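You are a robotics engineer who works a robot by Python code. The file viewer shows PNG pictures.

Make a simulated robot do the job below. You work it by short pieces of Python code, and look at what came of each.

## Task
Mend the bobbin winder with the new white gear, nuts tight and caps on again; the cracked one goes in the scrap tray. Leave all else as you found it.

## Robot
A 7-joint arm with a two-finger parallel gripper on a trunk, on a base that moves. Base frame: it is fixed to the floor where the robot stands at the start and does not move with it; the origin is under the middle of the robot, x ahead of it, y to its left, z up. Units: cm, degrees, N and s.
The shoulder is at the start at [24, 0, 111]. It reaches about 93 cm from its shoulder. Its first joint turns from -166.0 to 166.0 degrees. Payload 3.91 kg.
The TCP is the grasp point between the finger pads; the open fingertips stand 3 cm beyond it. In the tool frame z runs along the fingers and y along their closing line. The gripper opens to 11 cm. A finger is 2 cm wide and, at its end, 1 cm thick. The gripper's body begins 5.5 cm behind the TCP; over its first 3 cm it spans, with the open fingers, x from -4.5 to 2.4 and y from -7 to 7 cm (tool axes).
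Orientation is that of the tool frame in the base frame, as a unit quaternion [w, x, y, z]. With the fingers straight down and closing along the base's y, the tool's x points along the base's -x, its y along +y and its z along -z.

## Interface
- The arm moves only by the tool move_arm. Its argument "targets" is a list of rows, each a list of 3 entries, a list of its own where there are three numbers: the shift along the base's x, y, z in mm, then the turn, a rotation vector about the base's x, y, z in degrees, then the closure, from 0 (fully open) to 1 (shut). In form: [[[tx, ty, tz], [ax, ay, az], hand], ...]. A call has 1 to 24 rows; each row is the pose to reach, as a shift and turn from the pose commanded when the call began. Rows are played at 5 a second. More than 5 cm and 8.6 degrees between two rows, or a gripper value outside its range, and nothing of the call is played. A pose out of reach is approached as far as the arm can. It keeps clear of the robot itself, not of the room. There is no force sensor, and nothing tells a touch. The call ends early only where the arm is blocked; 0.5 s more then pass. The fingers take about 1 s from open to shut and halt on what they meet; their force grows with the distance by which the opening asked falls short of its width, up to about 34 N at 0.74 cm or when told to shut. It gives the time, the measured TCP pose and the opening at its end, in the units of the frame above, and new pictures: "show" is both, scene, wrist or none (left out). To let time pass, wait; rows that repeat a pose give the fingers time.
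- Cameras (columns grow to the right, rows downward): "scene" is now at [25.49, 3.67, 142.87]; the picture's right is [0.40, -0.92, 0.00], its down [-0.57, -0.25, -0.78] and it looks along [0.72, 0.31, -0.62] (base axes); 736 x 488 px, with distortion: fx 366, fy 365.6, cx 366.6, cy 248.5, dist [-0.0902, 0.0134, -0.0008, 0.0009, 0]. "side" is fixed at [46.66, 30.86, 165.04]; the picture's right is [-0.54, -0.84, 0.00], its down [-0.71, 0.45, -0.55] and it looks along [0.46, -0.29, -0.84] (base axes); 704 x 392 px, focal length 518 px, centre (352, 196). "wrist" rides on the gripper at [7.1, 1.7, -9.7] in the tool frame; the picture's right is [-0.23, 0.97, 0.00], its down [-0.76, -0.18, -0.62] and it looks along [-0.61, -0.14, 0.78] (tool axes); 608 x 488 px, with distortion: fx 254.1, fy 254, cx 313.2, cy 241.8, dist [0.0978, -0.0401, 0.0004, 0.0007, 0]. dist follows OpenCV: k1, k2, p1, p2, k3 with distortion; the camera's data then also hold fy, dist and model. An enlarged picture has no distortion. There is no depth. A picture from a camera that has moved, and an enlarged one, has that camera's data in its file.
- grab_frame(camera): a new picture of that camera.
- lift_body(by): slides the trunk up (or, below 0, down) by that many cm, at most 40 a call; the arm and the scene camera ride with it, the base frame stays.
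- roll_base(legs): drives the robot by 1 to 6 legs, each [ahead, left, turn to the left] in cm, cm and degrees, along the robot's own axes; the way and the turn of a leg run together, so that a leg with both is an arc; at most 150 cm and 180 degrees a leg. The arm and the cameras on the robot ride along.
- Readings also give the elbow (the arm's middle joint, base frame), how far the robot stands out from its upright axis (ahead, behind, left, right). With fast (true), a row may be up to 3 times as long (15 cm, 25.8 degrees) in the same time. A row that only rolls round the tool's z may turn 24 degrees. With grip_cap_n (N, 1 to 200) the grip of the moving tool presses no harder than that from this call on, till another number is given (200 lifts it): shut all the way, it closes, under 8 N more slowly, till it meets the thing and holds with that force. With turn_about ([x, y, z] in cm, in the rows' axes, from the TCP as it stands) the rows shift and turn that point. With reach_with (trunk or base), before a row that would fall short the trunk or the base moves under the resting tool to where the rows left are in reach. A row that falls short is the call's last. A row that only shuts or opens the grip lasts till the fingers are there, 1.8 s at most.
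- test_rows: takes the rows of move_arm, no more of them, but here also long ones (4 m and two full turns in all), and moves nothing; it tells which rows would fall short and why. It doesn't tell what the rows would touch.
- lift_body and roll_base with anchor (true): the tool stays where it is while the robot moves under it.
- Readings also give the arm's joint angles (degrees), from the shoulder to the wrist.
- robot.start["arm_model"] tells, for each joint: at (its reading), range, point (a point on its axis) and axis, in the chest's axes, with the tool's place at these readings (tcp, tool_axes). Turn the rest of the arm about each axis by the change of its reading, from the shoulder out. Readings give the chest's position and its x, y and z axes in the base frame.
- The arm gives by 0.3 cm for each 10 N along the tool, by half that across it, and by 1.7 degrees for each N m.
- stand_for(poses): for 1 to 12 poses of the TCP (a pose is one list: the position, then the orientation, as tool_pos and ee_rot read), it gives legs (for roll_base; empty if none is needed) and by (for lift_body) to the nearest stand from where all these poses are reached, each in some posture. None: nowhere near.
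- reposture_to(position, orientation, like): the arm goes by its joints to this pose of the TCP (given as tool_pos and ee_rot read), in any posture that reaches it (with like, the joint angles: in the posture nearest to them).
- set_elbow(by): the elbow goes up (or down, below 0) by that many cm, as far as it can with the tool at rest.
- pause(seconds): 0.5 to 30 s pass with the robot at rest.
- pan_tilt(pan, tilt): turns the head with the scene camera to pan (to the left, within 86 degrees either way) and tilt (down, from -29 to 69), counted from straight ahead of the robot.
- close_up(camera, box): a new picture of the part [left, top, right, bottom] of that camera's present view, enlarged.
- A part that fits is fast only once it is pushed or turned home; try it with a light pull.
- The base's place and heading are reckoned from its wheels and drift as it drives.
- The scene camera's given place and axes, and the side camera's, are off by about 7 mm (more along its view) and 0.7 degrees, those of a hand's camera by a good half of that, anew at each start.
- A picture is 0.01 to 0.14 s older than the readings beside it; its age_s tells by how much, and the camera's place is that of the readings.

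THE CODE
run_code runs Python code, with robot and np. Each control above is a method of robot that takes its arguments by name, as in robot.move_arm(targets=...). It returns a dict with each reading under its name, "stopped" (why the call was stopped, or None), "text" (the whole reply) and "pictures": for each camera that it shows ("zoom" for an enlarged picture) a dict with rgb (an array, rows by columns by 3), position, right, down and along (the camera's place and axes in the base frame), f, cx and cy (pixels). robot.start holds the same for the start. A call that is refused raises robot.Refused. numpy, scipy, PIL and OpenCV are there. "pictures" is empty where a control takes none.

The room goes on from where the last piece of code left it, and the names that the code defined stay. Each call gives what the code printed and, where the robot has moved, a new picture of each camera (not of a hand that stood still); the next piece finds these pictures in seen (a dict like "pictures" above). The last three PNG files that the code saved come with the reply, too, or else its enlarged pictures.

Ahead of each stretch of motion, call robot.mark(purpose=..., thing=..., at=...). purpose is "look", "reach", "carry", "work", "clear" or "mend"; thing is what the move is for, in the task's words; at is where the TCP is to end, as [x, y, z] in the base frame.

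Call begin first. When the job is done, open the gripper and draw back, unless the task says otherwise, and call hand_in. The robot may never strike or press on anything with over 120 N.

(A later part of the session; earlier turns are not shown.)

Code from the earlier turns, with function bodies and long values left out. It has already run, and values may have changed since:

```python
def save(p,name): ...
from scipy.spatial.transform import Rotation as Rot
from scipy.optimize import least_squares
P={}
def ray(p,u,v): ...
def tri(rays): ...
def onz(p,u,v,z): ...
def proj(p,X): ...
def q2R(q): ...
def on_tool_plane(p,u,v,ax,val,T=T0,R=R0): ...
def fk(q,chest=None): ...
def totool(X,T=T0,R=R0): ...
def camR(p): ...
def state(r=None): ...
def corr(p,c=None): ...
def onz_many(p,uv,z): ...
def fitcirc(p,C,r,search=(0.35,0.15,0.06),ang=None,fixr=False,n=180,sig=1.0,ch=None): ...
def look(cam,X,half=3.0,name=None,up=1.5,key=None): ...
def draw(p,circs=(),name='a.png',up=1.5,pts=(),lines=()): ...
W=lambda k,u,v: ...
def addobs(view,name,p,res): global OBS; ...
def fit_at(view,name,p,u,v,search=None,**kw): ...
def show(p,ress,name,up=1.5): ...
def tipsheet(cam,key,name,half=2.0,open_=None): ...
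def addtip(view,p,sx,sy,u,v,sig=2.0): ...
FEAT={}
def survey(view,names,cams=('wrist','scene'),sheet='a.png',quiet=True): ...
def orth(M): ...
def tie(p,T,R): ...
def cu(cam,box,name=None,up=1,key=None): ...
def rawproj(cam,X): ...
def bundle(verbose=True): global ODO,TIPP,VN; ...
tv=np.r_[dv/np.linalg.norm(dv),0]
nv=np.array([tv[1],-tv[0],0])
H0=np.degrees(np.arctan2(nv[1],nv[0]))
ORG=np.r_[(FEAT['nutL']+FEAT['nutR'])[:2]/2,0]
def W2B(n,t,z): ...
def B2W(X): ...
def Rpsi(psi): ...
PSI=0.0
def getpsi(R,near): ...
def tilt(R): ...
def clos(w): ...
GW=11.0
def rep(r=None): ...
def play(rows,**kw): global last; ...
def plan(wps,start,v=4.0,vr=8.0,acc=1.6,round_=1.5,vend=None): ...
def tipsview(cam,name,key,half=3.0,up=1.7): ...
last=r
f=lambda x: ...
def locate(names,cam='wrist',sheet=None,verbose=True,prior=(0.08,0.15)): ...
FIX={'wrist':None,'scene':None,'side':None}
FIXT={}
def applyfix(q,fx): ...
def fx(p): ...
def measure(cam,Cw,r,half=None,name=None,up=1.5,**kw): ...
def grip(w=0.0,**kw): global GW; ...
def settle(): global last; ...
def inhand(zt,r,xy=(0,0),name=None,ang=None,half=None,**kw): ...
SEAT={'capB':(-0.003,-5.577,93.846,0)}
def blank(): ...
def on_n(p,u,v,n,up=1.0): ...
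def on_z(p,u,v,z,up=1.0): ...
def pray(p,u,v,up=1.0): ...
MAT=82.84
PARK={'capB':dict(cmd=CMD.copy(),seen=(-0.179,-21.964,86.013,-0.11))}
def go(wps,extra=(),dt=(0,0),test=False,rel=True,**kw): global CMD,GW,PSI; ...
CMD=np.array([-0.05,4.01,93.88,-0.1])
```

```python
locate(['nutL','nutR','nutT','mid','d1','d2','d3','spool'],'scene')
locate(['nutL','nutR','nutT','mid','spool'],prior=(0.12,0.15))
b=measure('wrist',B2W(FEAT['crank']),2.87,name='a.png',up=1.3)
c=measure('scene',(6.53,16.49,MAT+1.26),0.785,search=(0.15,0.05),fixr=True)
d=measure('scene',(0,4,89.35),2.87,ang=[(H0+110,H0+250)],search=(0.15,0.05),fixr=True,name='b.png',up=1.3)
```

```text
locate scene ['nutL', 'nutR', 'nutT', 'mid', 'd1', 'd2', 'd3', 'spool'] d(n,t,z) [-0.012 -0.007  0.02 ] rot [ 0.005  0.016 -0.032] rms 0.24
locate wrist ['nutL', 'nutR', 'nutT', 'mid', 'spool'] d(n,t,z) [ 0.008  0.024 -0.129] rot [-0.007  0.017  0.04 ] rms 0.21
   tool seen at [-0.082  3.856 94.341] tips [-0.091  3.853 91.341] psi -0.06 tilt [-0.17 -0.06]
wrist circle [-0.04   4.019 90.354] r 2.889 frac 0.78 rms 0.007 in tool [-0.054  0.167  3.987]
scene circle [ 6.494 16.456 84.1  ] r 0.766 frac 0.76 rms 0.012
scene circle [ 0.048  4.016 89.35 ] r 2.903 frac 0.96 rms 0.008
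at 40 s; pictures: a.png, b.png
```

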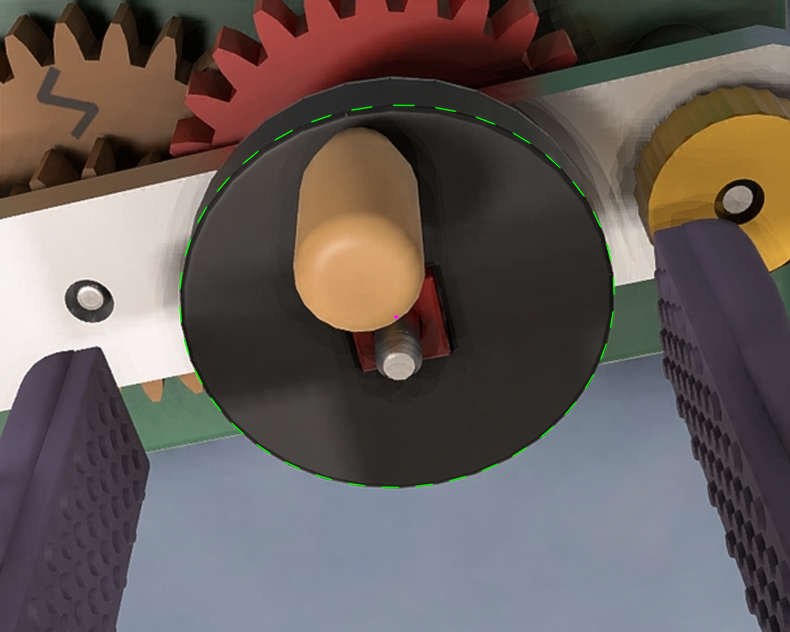

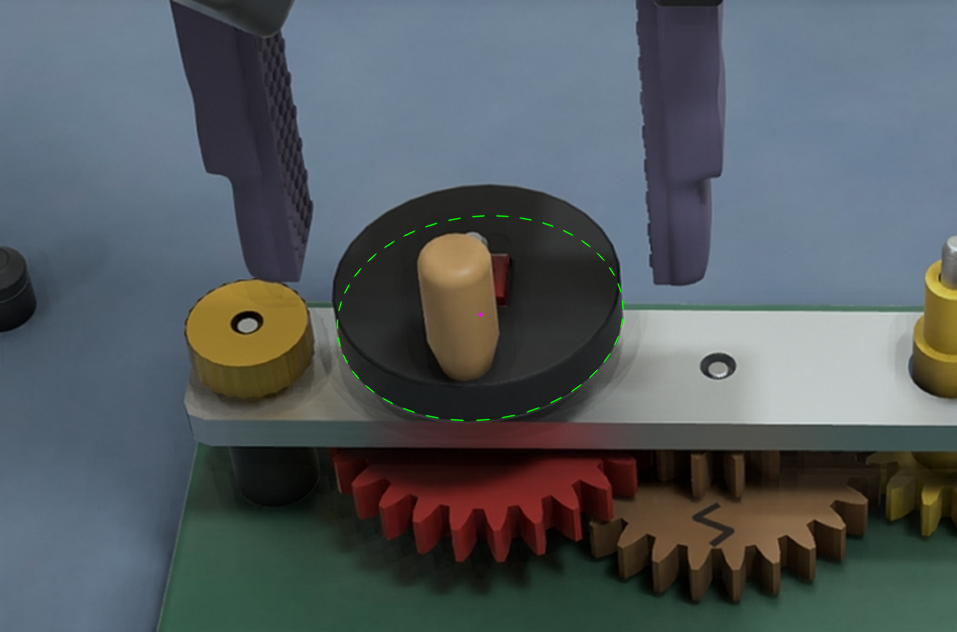

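```python
FEAT['capC_p']=np.r_[W2B(6.5,16.46,MAT+1.26),0.785]
def anchor(n,t,z): 
    global CMD
    CMD=np.array([n,t,z,CMD[3]])
anchor(-0.07,3.89,94.34)
go([(-0.02,4.01,92.5,0,6.5)],v=1.2)
grip(0)
locate(['nutR','nutT','mid','spool'],prior=(0.12,0.15))
b=inhand(92.5-90.36,2.87,name='a.png',ang=[(-55,55),(125,235)])
```

```text
3 rows; t=41.2 W [ 0.152  4.084 92.45 ] psi -0.10 tilt [-0.13 -0.1 ] w 6.5 j [-67.6, 101.5, 76.8, 115.4, 73.7, 96.7, 130.5] trunk -51.5 
t=42.5 W [ 0.152  4.084 92.44 ] psi -0.10 tilt [-0.13 -0.1 ] w 5.63 j [-67.6, 101.5, 76.8, 115.4, 73.7, 96.7, 130.5] trunk -51.5 
locate wrist ['nutR', 'nutT', 'mid', 'spool'] d(n,t,z) [-0.051 -0.09   0.014] rot [ 0.01  -0.02  -0.002] rms 0.18
   tool seen at [ 0.101  3.994 92.454] tips [ 0.093  3.99  89.454] psi -0.02 tilt [-0.15 -0.08]
in hand [0.071 0.001 2.14 ] r 2.869 frac 0.95 rms 0.008
at 43 s; pictures: scene, wrist, side, a.png
```

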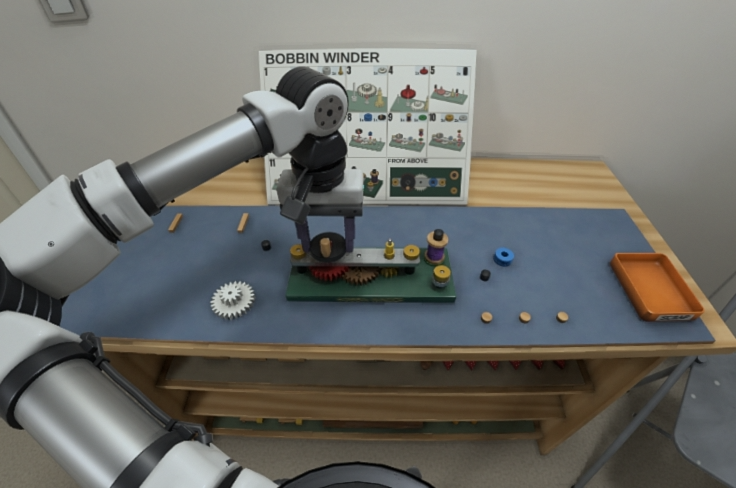

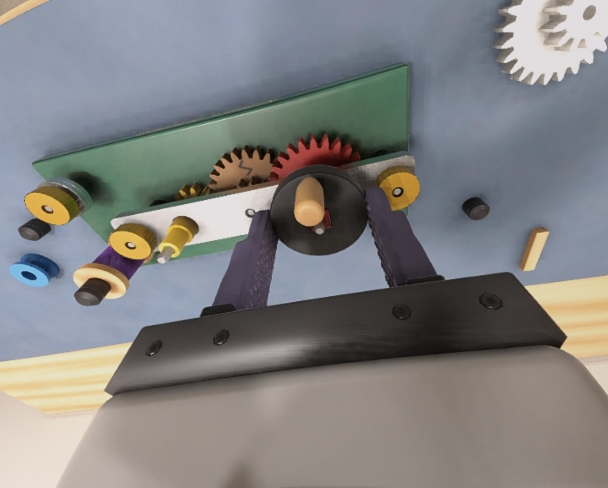

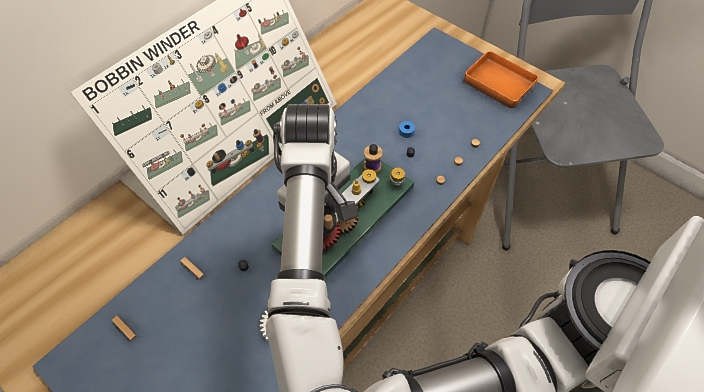

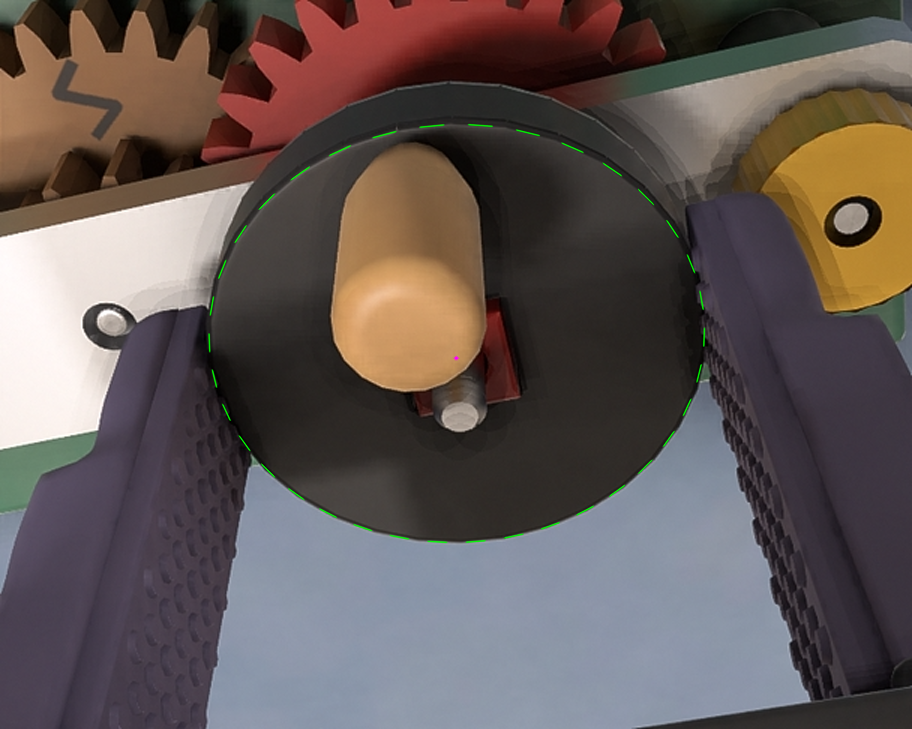

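```python
SEAT['crank']=(0.101,3.994,92.454,0)
anchor(0.06,4.0,92.47)
robot.mark(purpose='carry',thing='crank',at=list(W2B(4,25,85.9)))
go([(0.06,4.0,94.0,0,0,0.7),(0.06,4.0,95.2,0,0,1.2),(0.06,4.0,96.8,0,0),(4,25,95,20,0),(4,25,87.6,20,0)],v=3.5,round_=2.5)
blank()
```

```text
16 rows; t=46.0 W [ 3.99  25.236 87.73 ] psi 20.08 tilt [-0.11 -0.12] w 5.62 j [-78.0, 96.0, 83.7, 94.4, 83.5, 95.9, 143.5] trunk -51.5
at 46 s; pictures: scene, wrist, side, z.png
```

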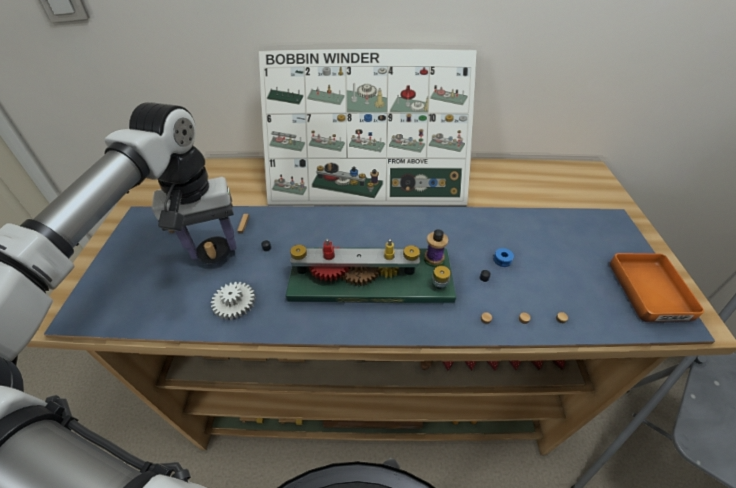

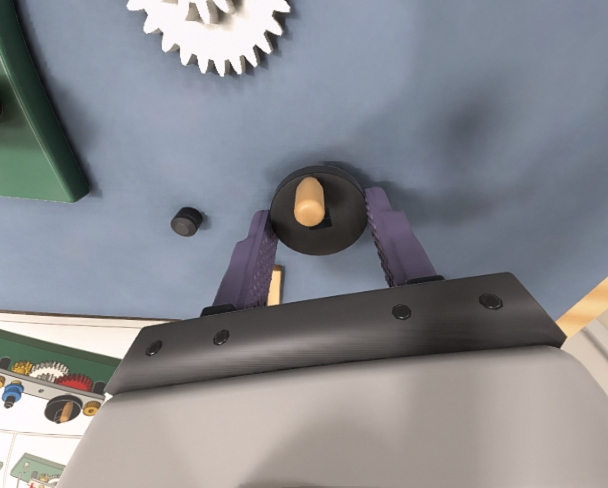

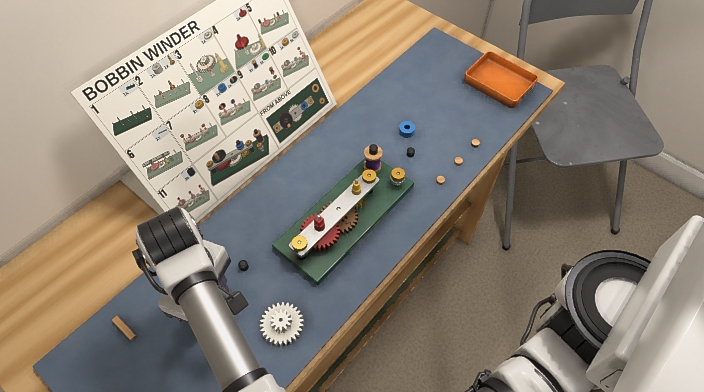

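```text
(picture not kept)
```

```python
locate(['nutL','nutR','nutT','mid','d1','d2','d3','spool'],'scene')
b=inhand(2.09,2.87,ang=[(-55,55),(125,235)],name='b.png')
look('scene',W2B(0,4,89.5),2,'a.png',1.7,key='rs'); P['rs']=fx(P['rs'])
look('side',W2B(0,4,89.5),2,'c.png',1.5,key='rd')
```

```text
locate scene ['nutL', 'nutR', 'nutT', 'mid', 'd1', 'd2', 'd3', 'spool'] d(n,t,z) [-0.008 -0.002  0.025] rot [-0.003  0.019 -0.036] rms 0.32
in hand [0.109 0.004 2.09 ] r 2.857 frac 0.91 rms 0.008
at 46 s; pictures: b.png, a.png, c.png
```

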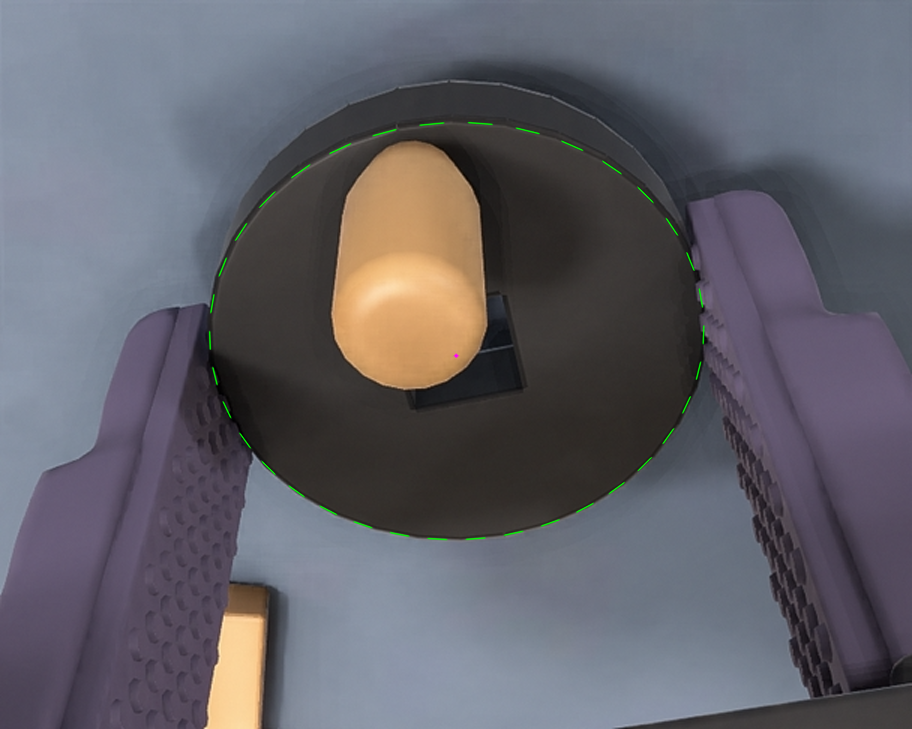

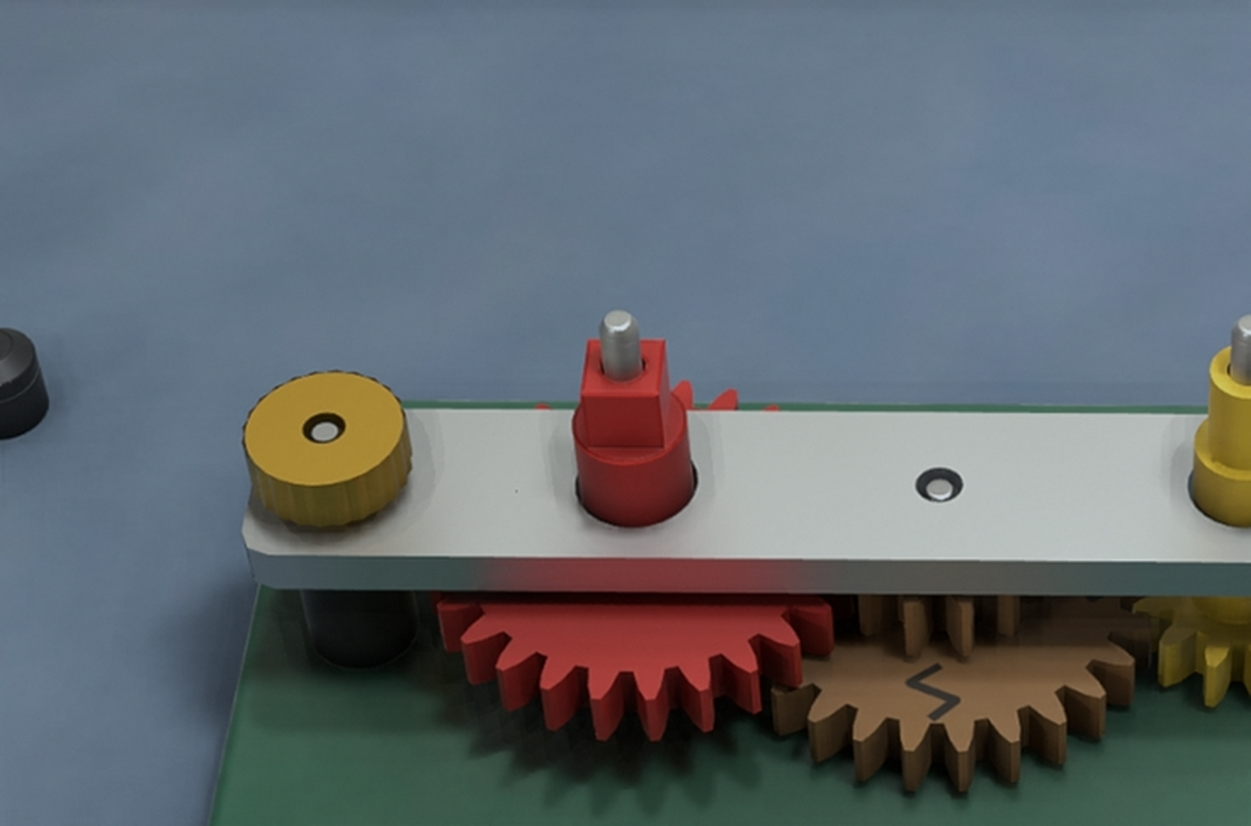

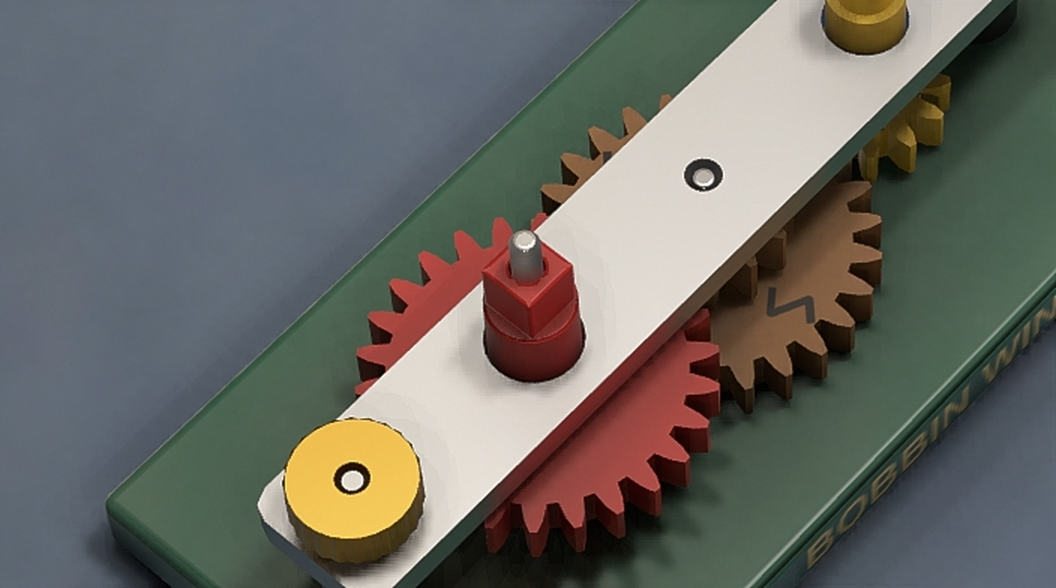

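```python
print('shoulder',on_n(P['rs'],627,446,-0.67,1.7),'sq top',on_n(P['rs'],623,391,-0.62,1.7),[on_z(P['rs'],u,v,90.4,1.7) for u,v in [(588,340),(665,340),(661,391),(584,391)]])
go([(4,25,85.88,20,0,0.7)],v=1.2)
PARK['crank']=dict(cmd=CMD.copy())
robot.mark(purpose='clear',thing='crank',at=list(W2B(4,25,88.5)))
grip(6.8)
robot.mark(purpose='reach',thing='left nut',at=list(W2B(0,8.81,91.25)))
go([(4,25,90.5,20,6.8),(3.2,22,96,12,6.0),(-0.04,8.81,96.3,-25,3.4),(-0.04,8.81,93.3,-25,3.4)],v=3.6,round_=2.2)
blank()
```

```text
shoulder [-0.67  3.95 89.45] sq top [-0.62   3.922 90.612] [array([ 0.691,  4.6  , 90.4  ]), array([ 0.703,  3.404, 90.4  ]), array([-0.406,  3.375, 90.4  ]), array([-0.418,  4.555, 90.4  ])]
3 rows; t=47.0 W [ 3.975 25.22  85.94 ] psi 20.08 tilt [-0.11 -0.12] w 5.62 j [-78.0, 94.7, 85.0, 95.0, 84.8, 94.6, 143.2] trunk -51.5 
t=47.8 W [ 3.982 25.207 85.89 ] psi 20.08 tilt [-0.11 -0.12] w 6.83 j [-78.0, 94.7, 85.1, 95.0, 84.8, 94.5, 143.2] trunk -51.5 
13 rows; t=50.9 W [ 0.005  8.999 93.26 ] psi -24.91 tilt [-0.11  0.04] w 3.43 j [-72.1, 98.5, 74.4, 113.2, 75.7, 100.8, 162.1] trunk -51.5
at 51 s; pictures: scene, wrist, side, z.png
```

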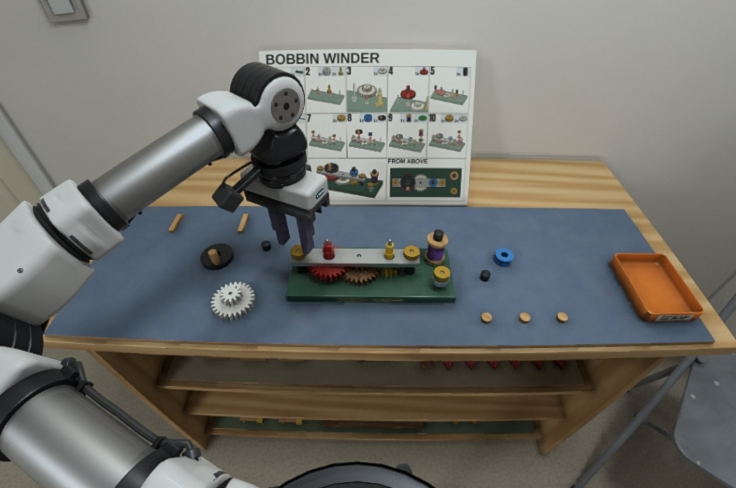

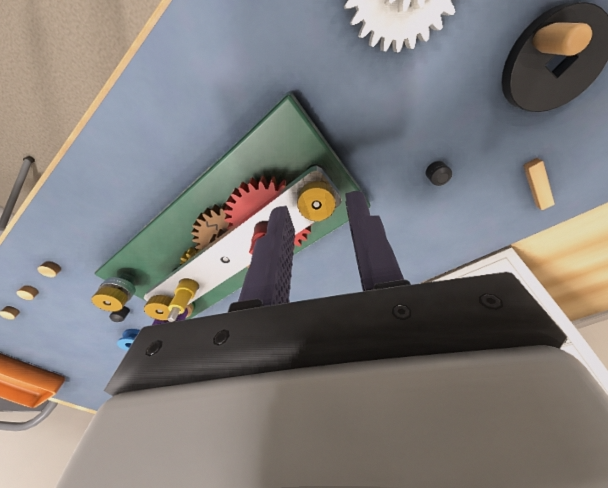

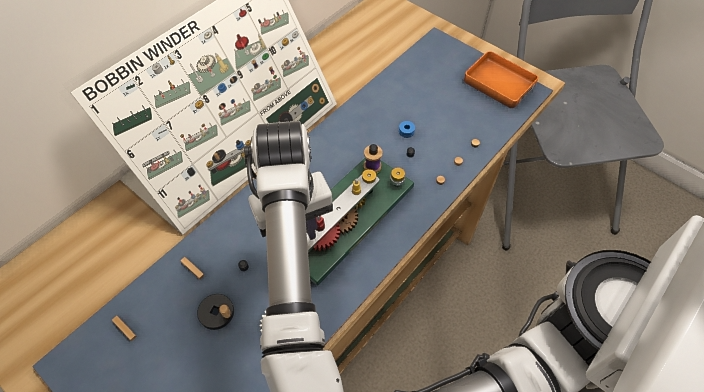

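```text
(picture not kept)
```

```python
locate(['nutL','nutR','nutT','mid','d1','d2','d3','spool'],'scene')
locate(['nutL','nutR','nutT','mid','spool'],prior=(0.12,0.15))
b=measure('wrist',B2W(FEAT['nutL']),1.226)
b=measure('wrist',B2W(FEAT['nutL']),0.33,search=(0.06,0.04),name='a.png')
c=measure('scene',(4,25.1,MAT+0.96),2.87,search=(0.3,0.1,0.05),fixr=True,name='b.png',up=1)
for nm,w in [('pinC',(-.02,4.0,91.6)),('pinB',(-.03,-5.58,91.6))]:
    a=measure('wrist',w,0.19,search=(0.05,0.03)); 
look('scene',W2B(0,8.81,88.5),2,'c.png',1.5,key='s')
```

```text
locate scene ['nutL', 'nutR', 'nutT', 'mid', 'd1', 'd2', 'd3', 'spool'] d(n,t,z) [-0.022  0.016 -0.005] rot [-0.015 -0.019 -0.031] rms 0.62
locate wrist ['nutL', 'nutR', 'nutT', 'mid', 'spool'] d(n,t,z) [-0.019 -0.    -0.007] rot [0.077 0.002 0.043] rms 2.99
   tool seen at [-0.014  8.999 93.253] tips [-0.022  9.002 90.253] psi -24.93 tilt [-0.14  0.06]
wrist circle [-0.018  8.821 89.124] r 1.234 frac 0.96 rms 0.010 in tool [-0.082 -0.162  4.129]
wrist circle [-0.018  8.832 89.124] r 0.337 frac 1.00 rms 0.002 in tool [-0.078 -0.152  4.129]
scene circle [ 3.823 24.956 83.8  ] r 2.861 frac 0.64 rms 0.011
wrist circle [-0.069  4.016 91.6  ] r 0.201 frac 0.71 rms 0.011 in tool [-2.055 -4.542  1.648]
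wrist circle [-0.02  -5.582 91.6  ] r 0.181 frac 0.84 rms 0.011 in tool [ -6.145 -13.225   1.638]
at 51 s; pictures: a.png, b.png, c.png
```

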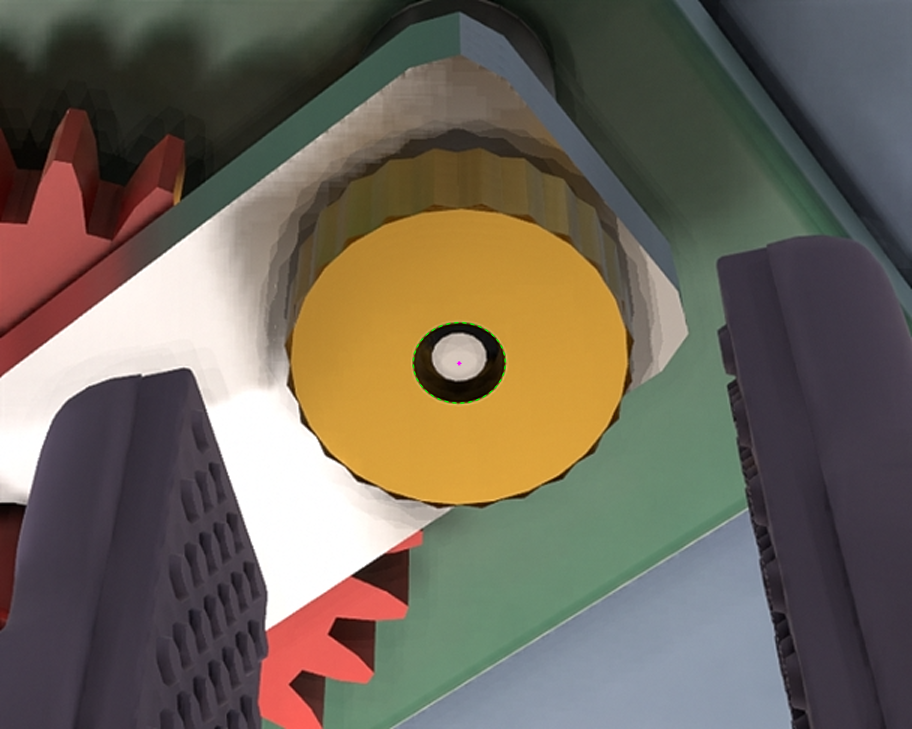

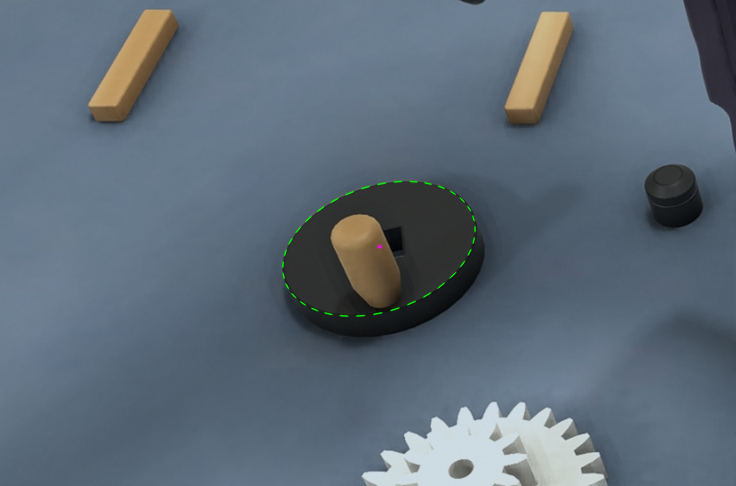

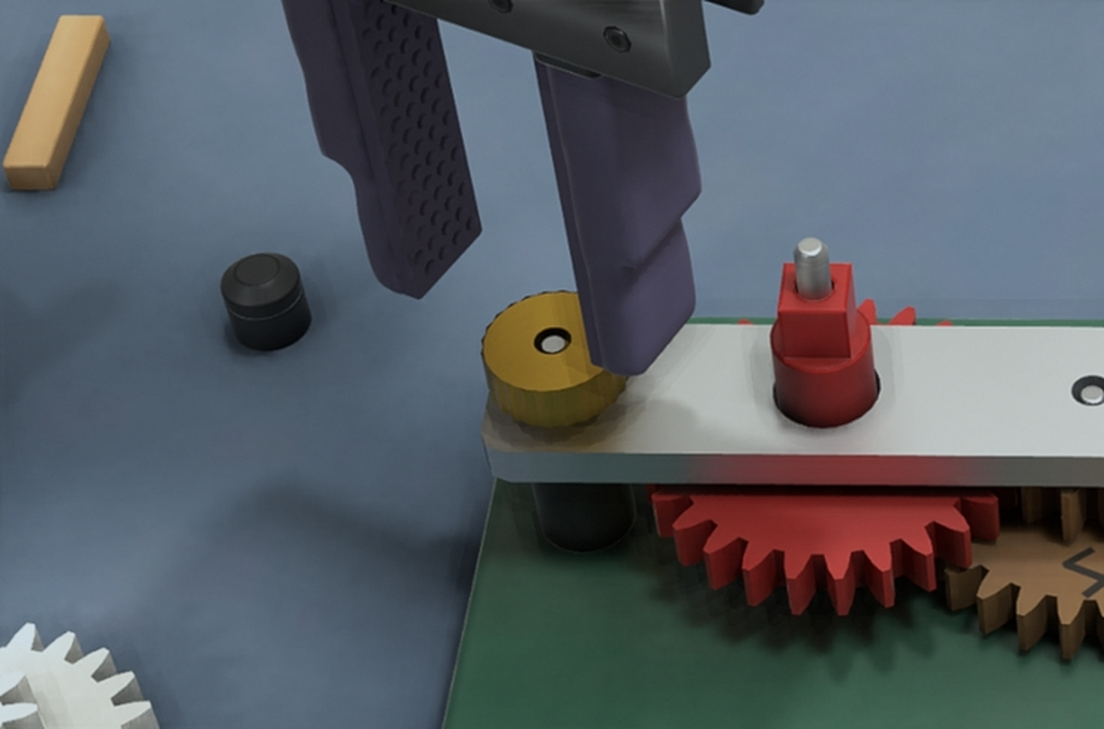

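```python
def locate(names,cam='wrist',verbose=True,prior=None):
    prior=prior or ((0.12,0.15) if cam=='wrist' else (0.1,0.15))
    obs=[]
    for n in names:
        f=FEAT[n]; p=look(cam,f[:3],max(f[3]*1.5,1.5))
        if p is None: continue
        q=corr(p); res=fitcirc(q,f[:3],f[3],search=(0.2,0.08,0.05) if f[3]<0.5 else (0.3,0.12,0.06),fixr=True)
        if res is not None and res['frac']>0.35 and res['rms']<0.016 and abs(res['r']-f[3])<0.03: obs.append((n,q,res))
    if not obs: print('no features'); FIX[cam]=None; return None
    piv=obs[0][1]['T'] if cam=='wrist' else obs[0][1]['position']
    def f_(x):
        out=[]
        for n,q,res in obs:
            q2=applyfix(q,(x,piv)); F=FEAT[n]; d=np.linalg.norm(F[:3]-q2['position']); z=(F[:3]-q2['position'])@q2['along']
            out+=list((proj(q2,F[:3])-res['uv'])*z/q['f']/0.012)+[(F[3]-res['r']*d/np.linalg.norm(res['C']-q['position']))/0.012]
        return np.r_[out,x[:3]/prior[0],x[3:]/prior[1]]
    while True:
        s=least_squares(f_,np.zeros(6),loss='soft_l1',f_scale=1.0); e=np.abs(s.fun[:-6].reshape(-1,3)).max(1)
        if e.max()>2.2 and len(obs)>2: print('   drop',obs[e.argmax()][0],round(e.max(),1)); obs.pop(e.argmax())
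        else: break
    FIX[cam]=(s.x,piv); FIXT[cam]=last['clock']
    if verbose: print('locate',cam,[o[0] for o in obs],'d',B2W(ORG+s.x[:3]),'rot',s.x[3:],'rms %.2f'%np.sqrt(np.mean(s.fun[:-6]**2)))
    if cam=='wrist':
        T=piv+s.x[:3]; R=Rot.from_rotvec(np.radians(s.x[3:])).as_matrix()@obs[0][1]['R']
        if verbose: print('   tool seen at',B2W(T),'psi %.2f'%getpsi(R,PSI),'tilt',np.round(tilt(R),2),'| cmd',CMD)
        return T,R
locate(['nutL','nutR','nutT','mid'])
FEAT['crank_p']=np.r_[W2B(3.823,24.956,83.8),2.861]
anchor(-0.02,8.97,93.26)
go([(-0.03,8.82,91.23,-25,3.2)],v=1.2)
grip(0)
locate(['nutL','nutR','nutT','mid'])
b=inhand(2.1,0.337,search=(0.15,0.06,0.04),name='a.png',half=2)
```

```text
locate wrist ['nutL', 'nutR', 'nutT', 'mid'] d [ 0.01  -0.02  -0.048] rot [ 0.019  0.023 -0.061] rms 0.27
   tool seen at [ 0.015  8.979 93.212] psi -25.03 tilt [-0.18  0.01] | cmd [ -0.04   8.81  93.3  -25.  ]
3 rows; t=52.2 W [-0.104  8.739 91.39 ] psi -24.91 tilt [-0.17  0.19] w 3.24 j [-72.1, 97.1, 76.5, 114.5, 77.6, 99.5, 161.5] trunk -51.5 
t=53.0 W [ 0.005  8.894 91.29 ] psi -24.80 tilt [-0.07  0.15] w 2.19 j [-72.1, 97.2, 76.5, 114.4, 77.7, 99.4, 161.4] trunk -51.5 
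locate wrist ['nutL', 'nutR', 'nutT', 'mid'] d [ 0.012 -0.105 -0.075] rot [-0.009 -0.012 -0.008] rms 0.64
   tool seen at [ 0.017  8.789 91.215] psi -24.89 tilt [-0.14  0.2 ] | cmd [ -0.03   8.82  91.23 -25.  ]
in hand [0.023 0.004 2.1  ] r 0.337 frac 1.00 rms 0.002
at 53 s; pictures: scene, wrist, side, a.png
```

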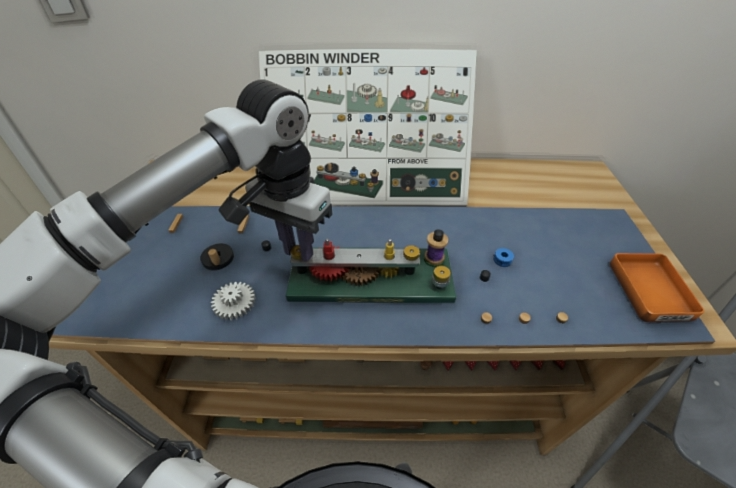

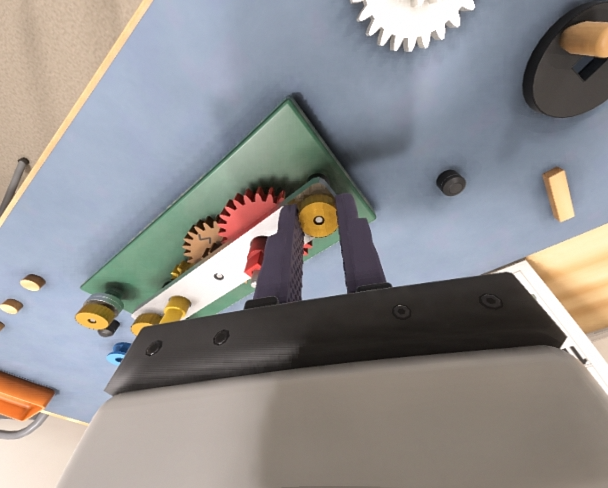

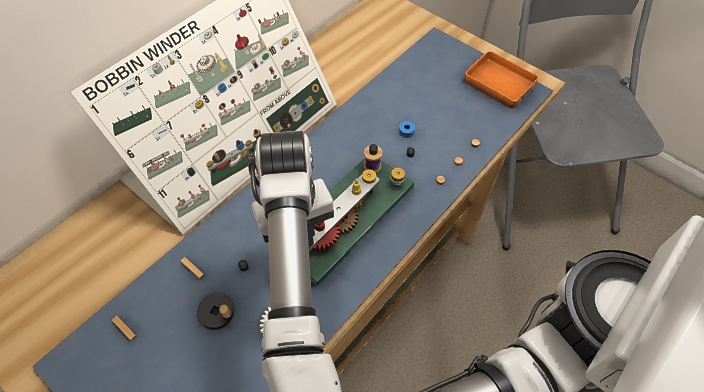

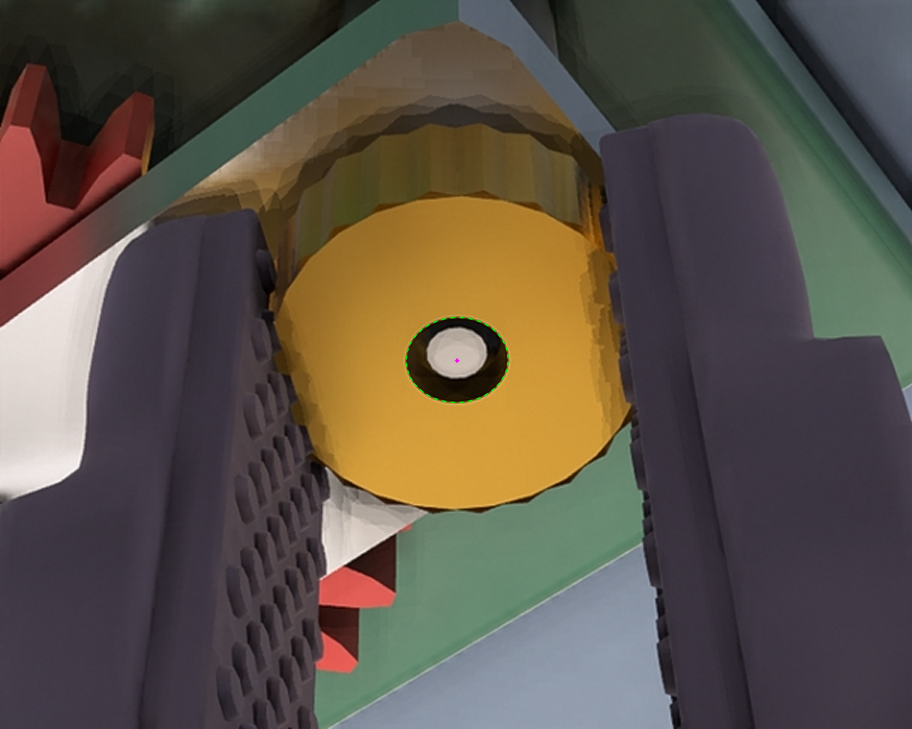

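```python
def studdepth(zt=2.1,name=None):
    h=inhand(zt,0.337,search=(0.15,0.06,0.04),half=2,name=name)
    q=h['q']; C=h['C'].copy(); best=None
    for dz in (0.1,0.3,0.5,0.7):
        r=fitcirc(q,C-[0,0,dz],0.195,search=(0.07,0.04),fixr=True,ch=(-1,-1,-1))
        if r is not None and (best is None or r['frac']>best['frac']): best=r
    if best is None: print('no stud seen'); return h,None
    o,d=ray(q,*best['uv']); s=((C[:2]-o[:2])@d[:2])/(d[:2]@d[:2]); dep=C[2]-(o+d*s)[2]
    print('stud top below nut top %.3f (r %.3f frac %.2f)'%(dep,best['r'],best['frac'])); return h,dep
studdepth()
def turn(dpsi,dz=0.0,rate=18.0,w=None,dn=0,dt_=0,**kw):
    global CMD,PSI,GW
    w=GW if w is None else w
    n=int(np.ceil(abs(dpsi)/rate))+1
    v=np.ones(n); v[0]=0.5; v[-1]=0.5; s=np.cumsum(v)/v.sum()
    rows=[[list((dn*nv+dt_*tv+np.array([0,0,dz]))*10*k),[0,0,dpsi*k],clos(w)] for k in s]
    play(rows,**kw); CMD=CMD+[dn,dt_,dz,dpsi]; PSI=CMD[3]; GW=w; print(n,'rows',end='; '); rep()
SEAT['nutL']=(0.017,8.789,91.215,-25)
robot.mark(purpose='work',thing='left nut',at=list(W2B(0,8.81,91.3)))
try: turn(115,0.07,rate=15)
except robot.Refused as e: print('refused',e)
blank()
```

```text
in hand [0.023 0.004 2.1  ] r 0.337 frac 1.00 rms 0.002
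stud top below nut top 0.089 (r 0.200 frac 1.00)
9 rows; t=55.2 W [-0.048  8.962 91.36 ] psi 90.14 tilt [-0.07  0.09] w 2.2 j [-74.5, 108.7, 83.3, 114.6, 70.4, 88.2, 49.7] trunk -51.5
at 55 s; pictures: scene, wrist, side, z.png
```

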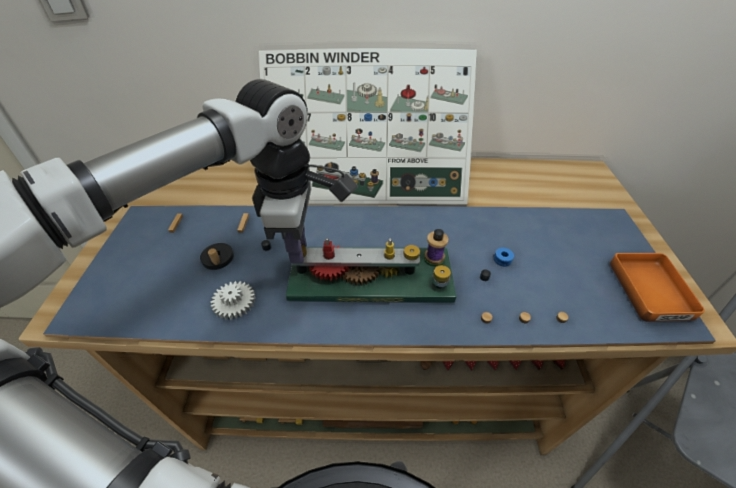

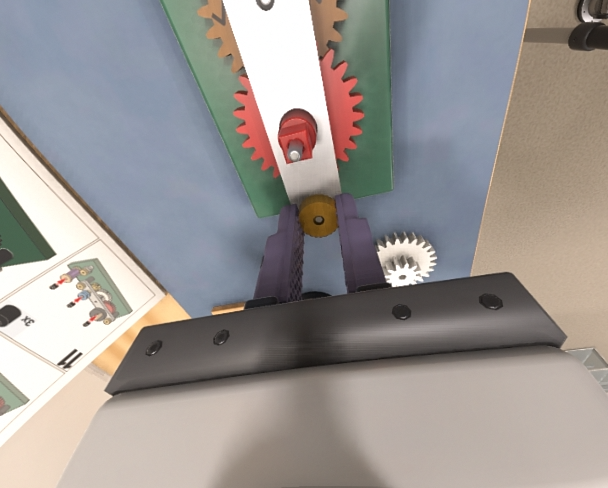

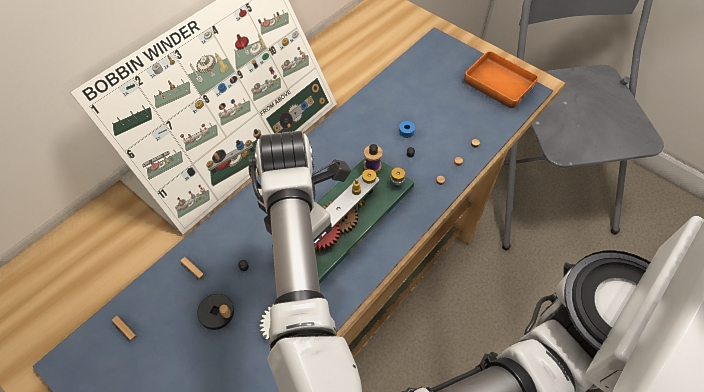

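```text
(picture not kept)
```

```python
studdepth(name='a.png')
locate(['nutR','nutT','mid','d1','d2','d3','spool'],'scene')
look('scene',W2B(0,8.81,88.5),2,'c.png',1.2,key='s')
```

```text
in hand [ 0.026 -0.002  2.1  ] r 0.337 frac 1.00 rms 0.002
stud top below nut top 0.121 (r 0.198 frac 1.00)
locate scene ['nutR', 'nutT', 'mid', 'd1', 'd2', 'd3', 'spool'] d [-0.01   0.011  0.018] rot [-0.007  0.014 -0.047] rms 0.23
at 55 s; pictures: a.png, c.png
```

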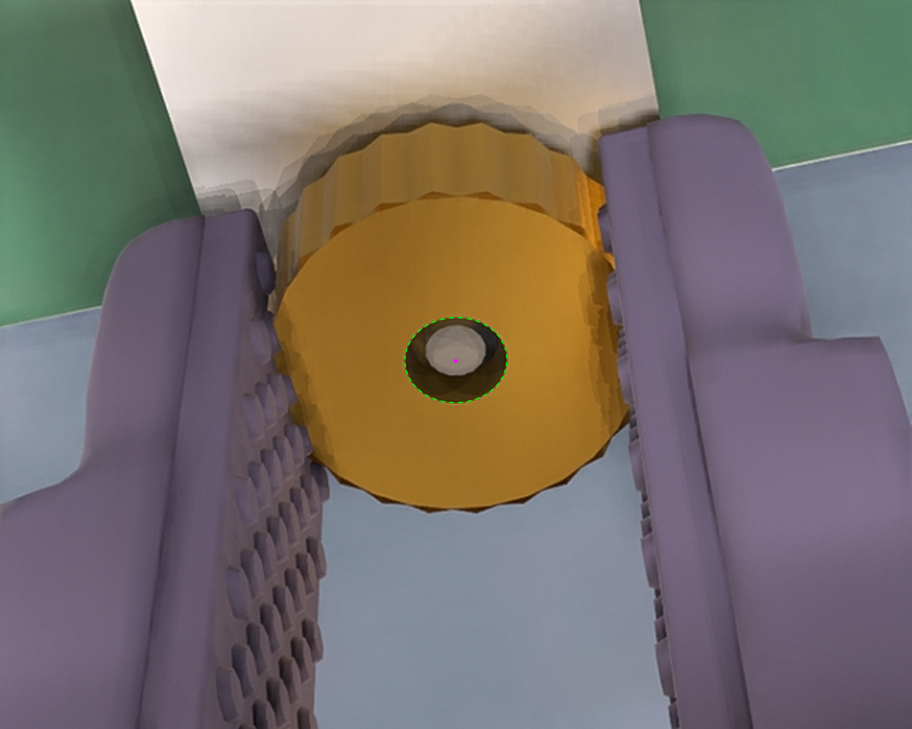

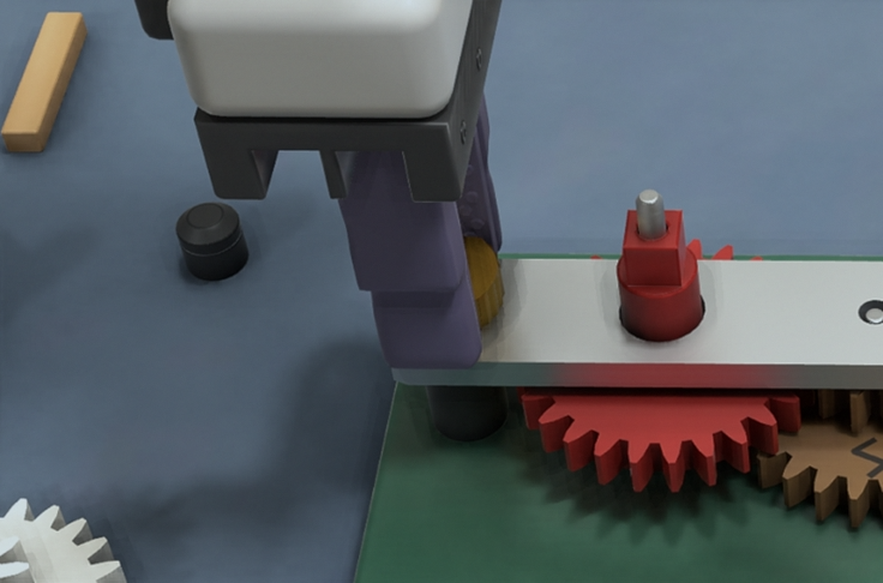

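```python
turn(210,0.17,rate=20)
blank()
```

```text
12 rows; t=57.9 W [ 0.009  8.768 91.43 ] psi 300.03 tilt [-0.16 -0.02] w 2.2 j [-74.6, 109.7, 84.0, 114.5, 69.5, 87.1, -159.8] trunk -51.5
at 58 s; pictures: scene, wrist, side, z.png
```

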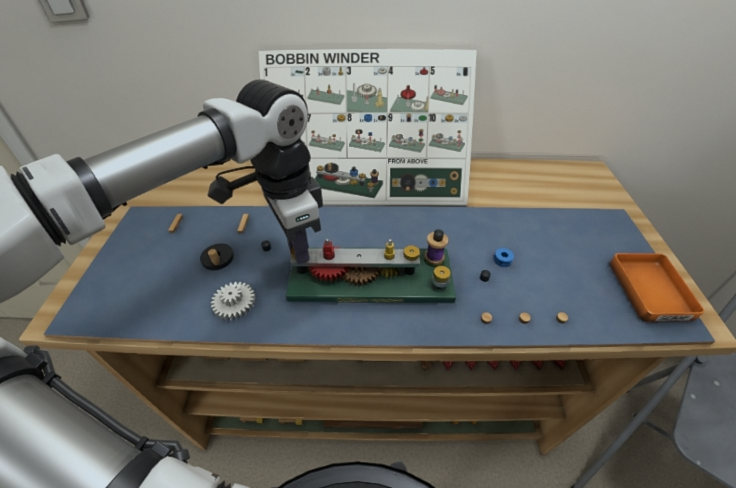

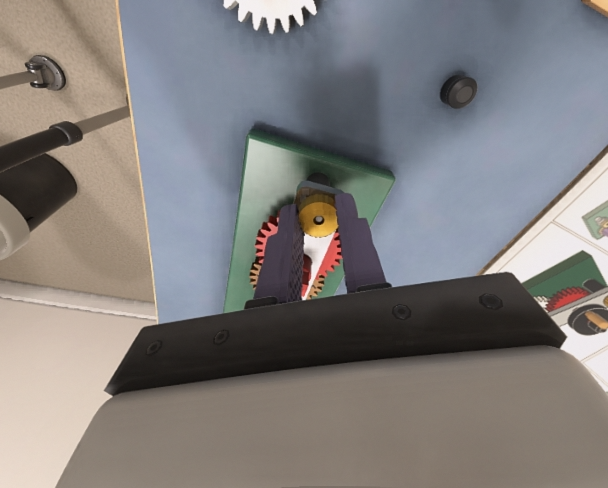

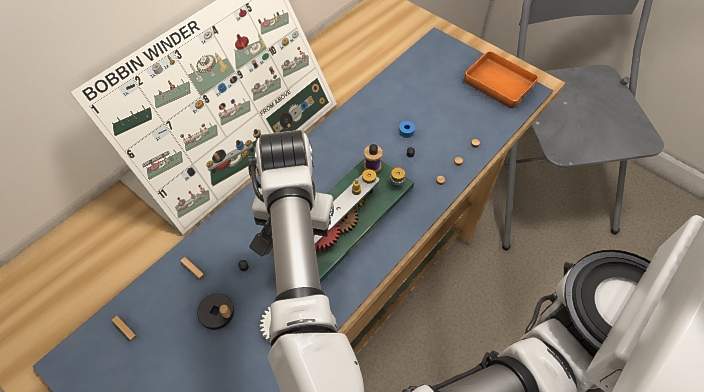

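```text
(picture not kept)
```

```python
studdepth(name='a.png')
```

```text
in hand [0.028 0.002 2.1  ] r 0.336 frac 1.00 rms 0.002
stud top below nut top 0.176 (r 0.197 frac 1.00)
at 58 s; pictures: a.png
```

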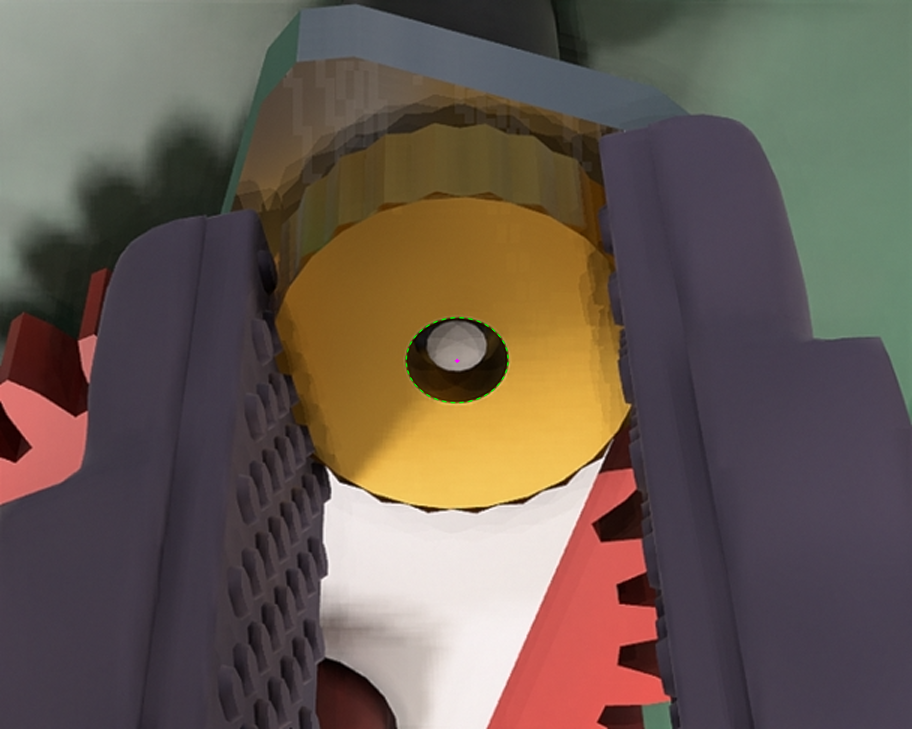

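```python
grip(3.1)
turn(-325,-0.14,rate=23.5)
grip(0)
studdepth()
turn(165,0.17,rate=22)
blank()
```

```text
t=59.0 W [-0.09   8.891 91.59 ] psi 300.03 tilt [ 0.02 -0.16] w 3.1 j [-74.6, 109.8, 83.8, 114.6, 69.4, 87.2, -159.8] trunk -51.5 
15 rows; t=62.5 W [ 0.007  8.831 91.35 ] psi -25.25 tilt [0. 0.] w 3.1 j [-72.3, 97.2, 76.1, 114.5, 77.6, 99.5, 161.8] trunk -51.5 
t=63.2 W [ 0.015  8.86  91.35 ] psi -25.25 tilt [0.04 0.11] w 2.29 j [-72.3, 97.2, 76.1, 114.5, 77.6, 99.5, 161.8] trunk -51.5 
in hand [0.009 0.001 2.1  ] r 0.336 frac 1.00 rms 0.005
stud top below nut top 0.176 (r 0.196 frac 1.00)
9 rows; t=65.4 W [-0.02   8.881 91.39 ] psi 139.92 tilt [-0.25  0.26] w 2.3 j [-74.2, 107.5, 82.7, 114.4, 71.1, 89.5, -0.5] trunk -51.5
at 65 s; pictures: scene, wrist, side, z.png
```

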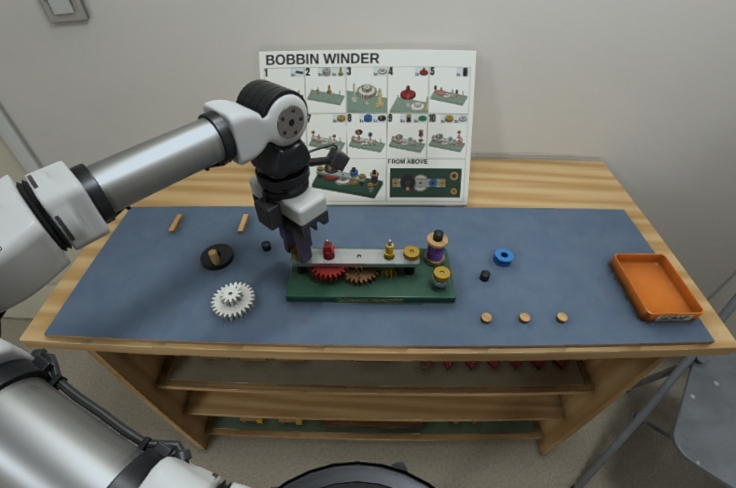

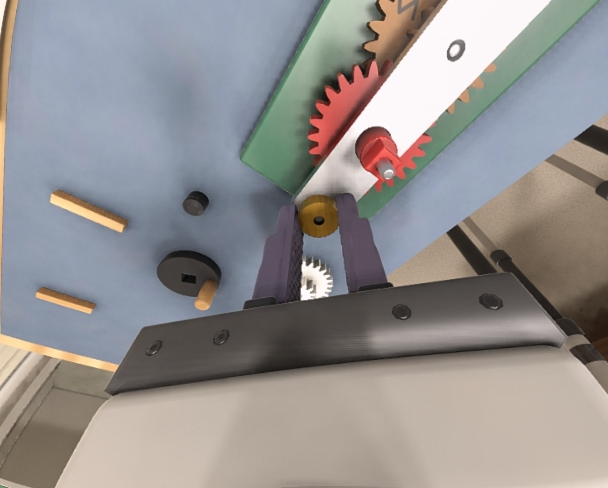

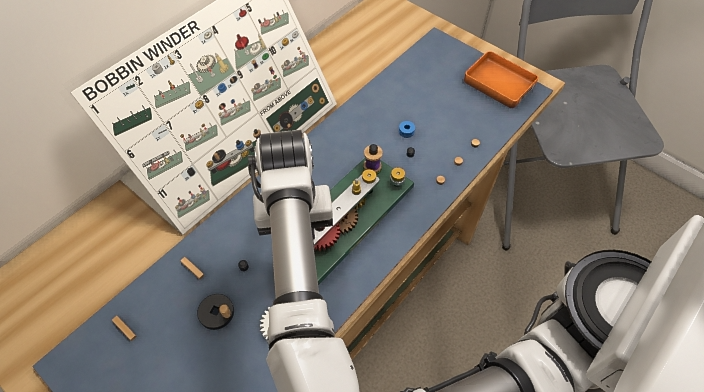

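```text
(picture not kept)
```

```python
studdepth(name='a.png')
```

```text
in hand [0.008 0.006 2.1  ] r 0.337 frac 1.00 rms 0.002
stud top below nut top 0.208 (r 0.193 frac 0.96)
at 65 s; pictures: a.png
```

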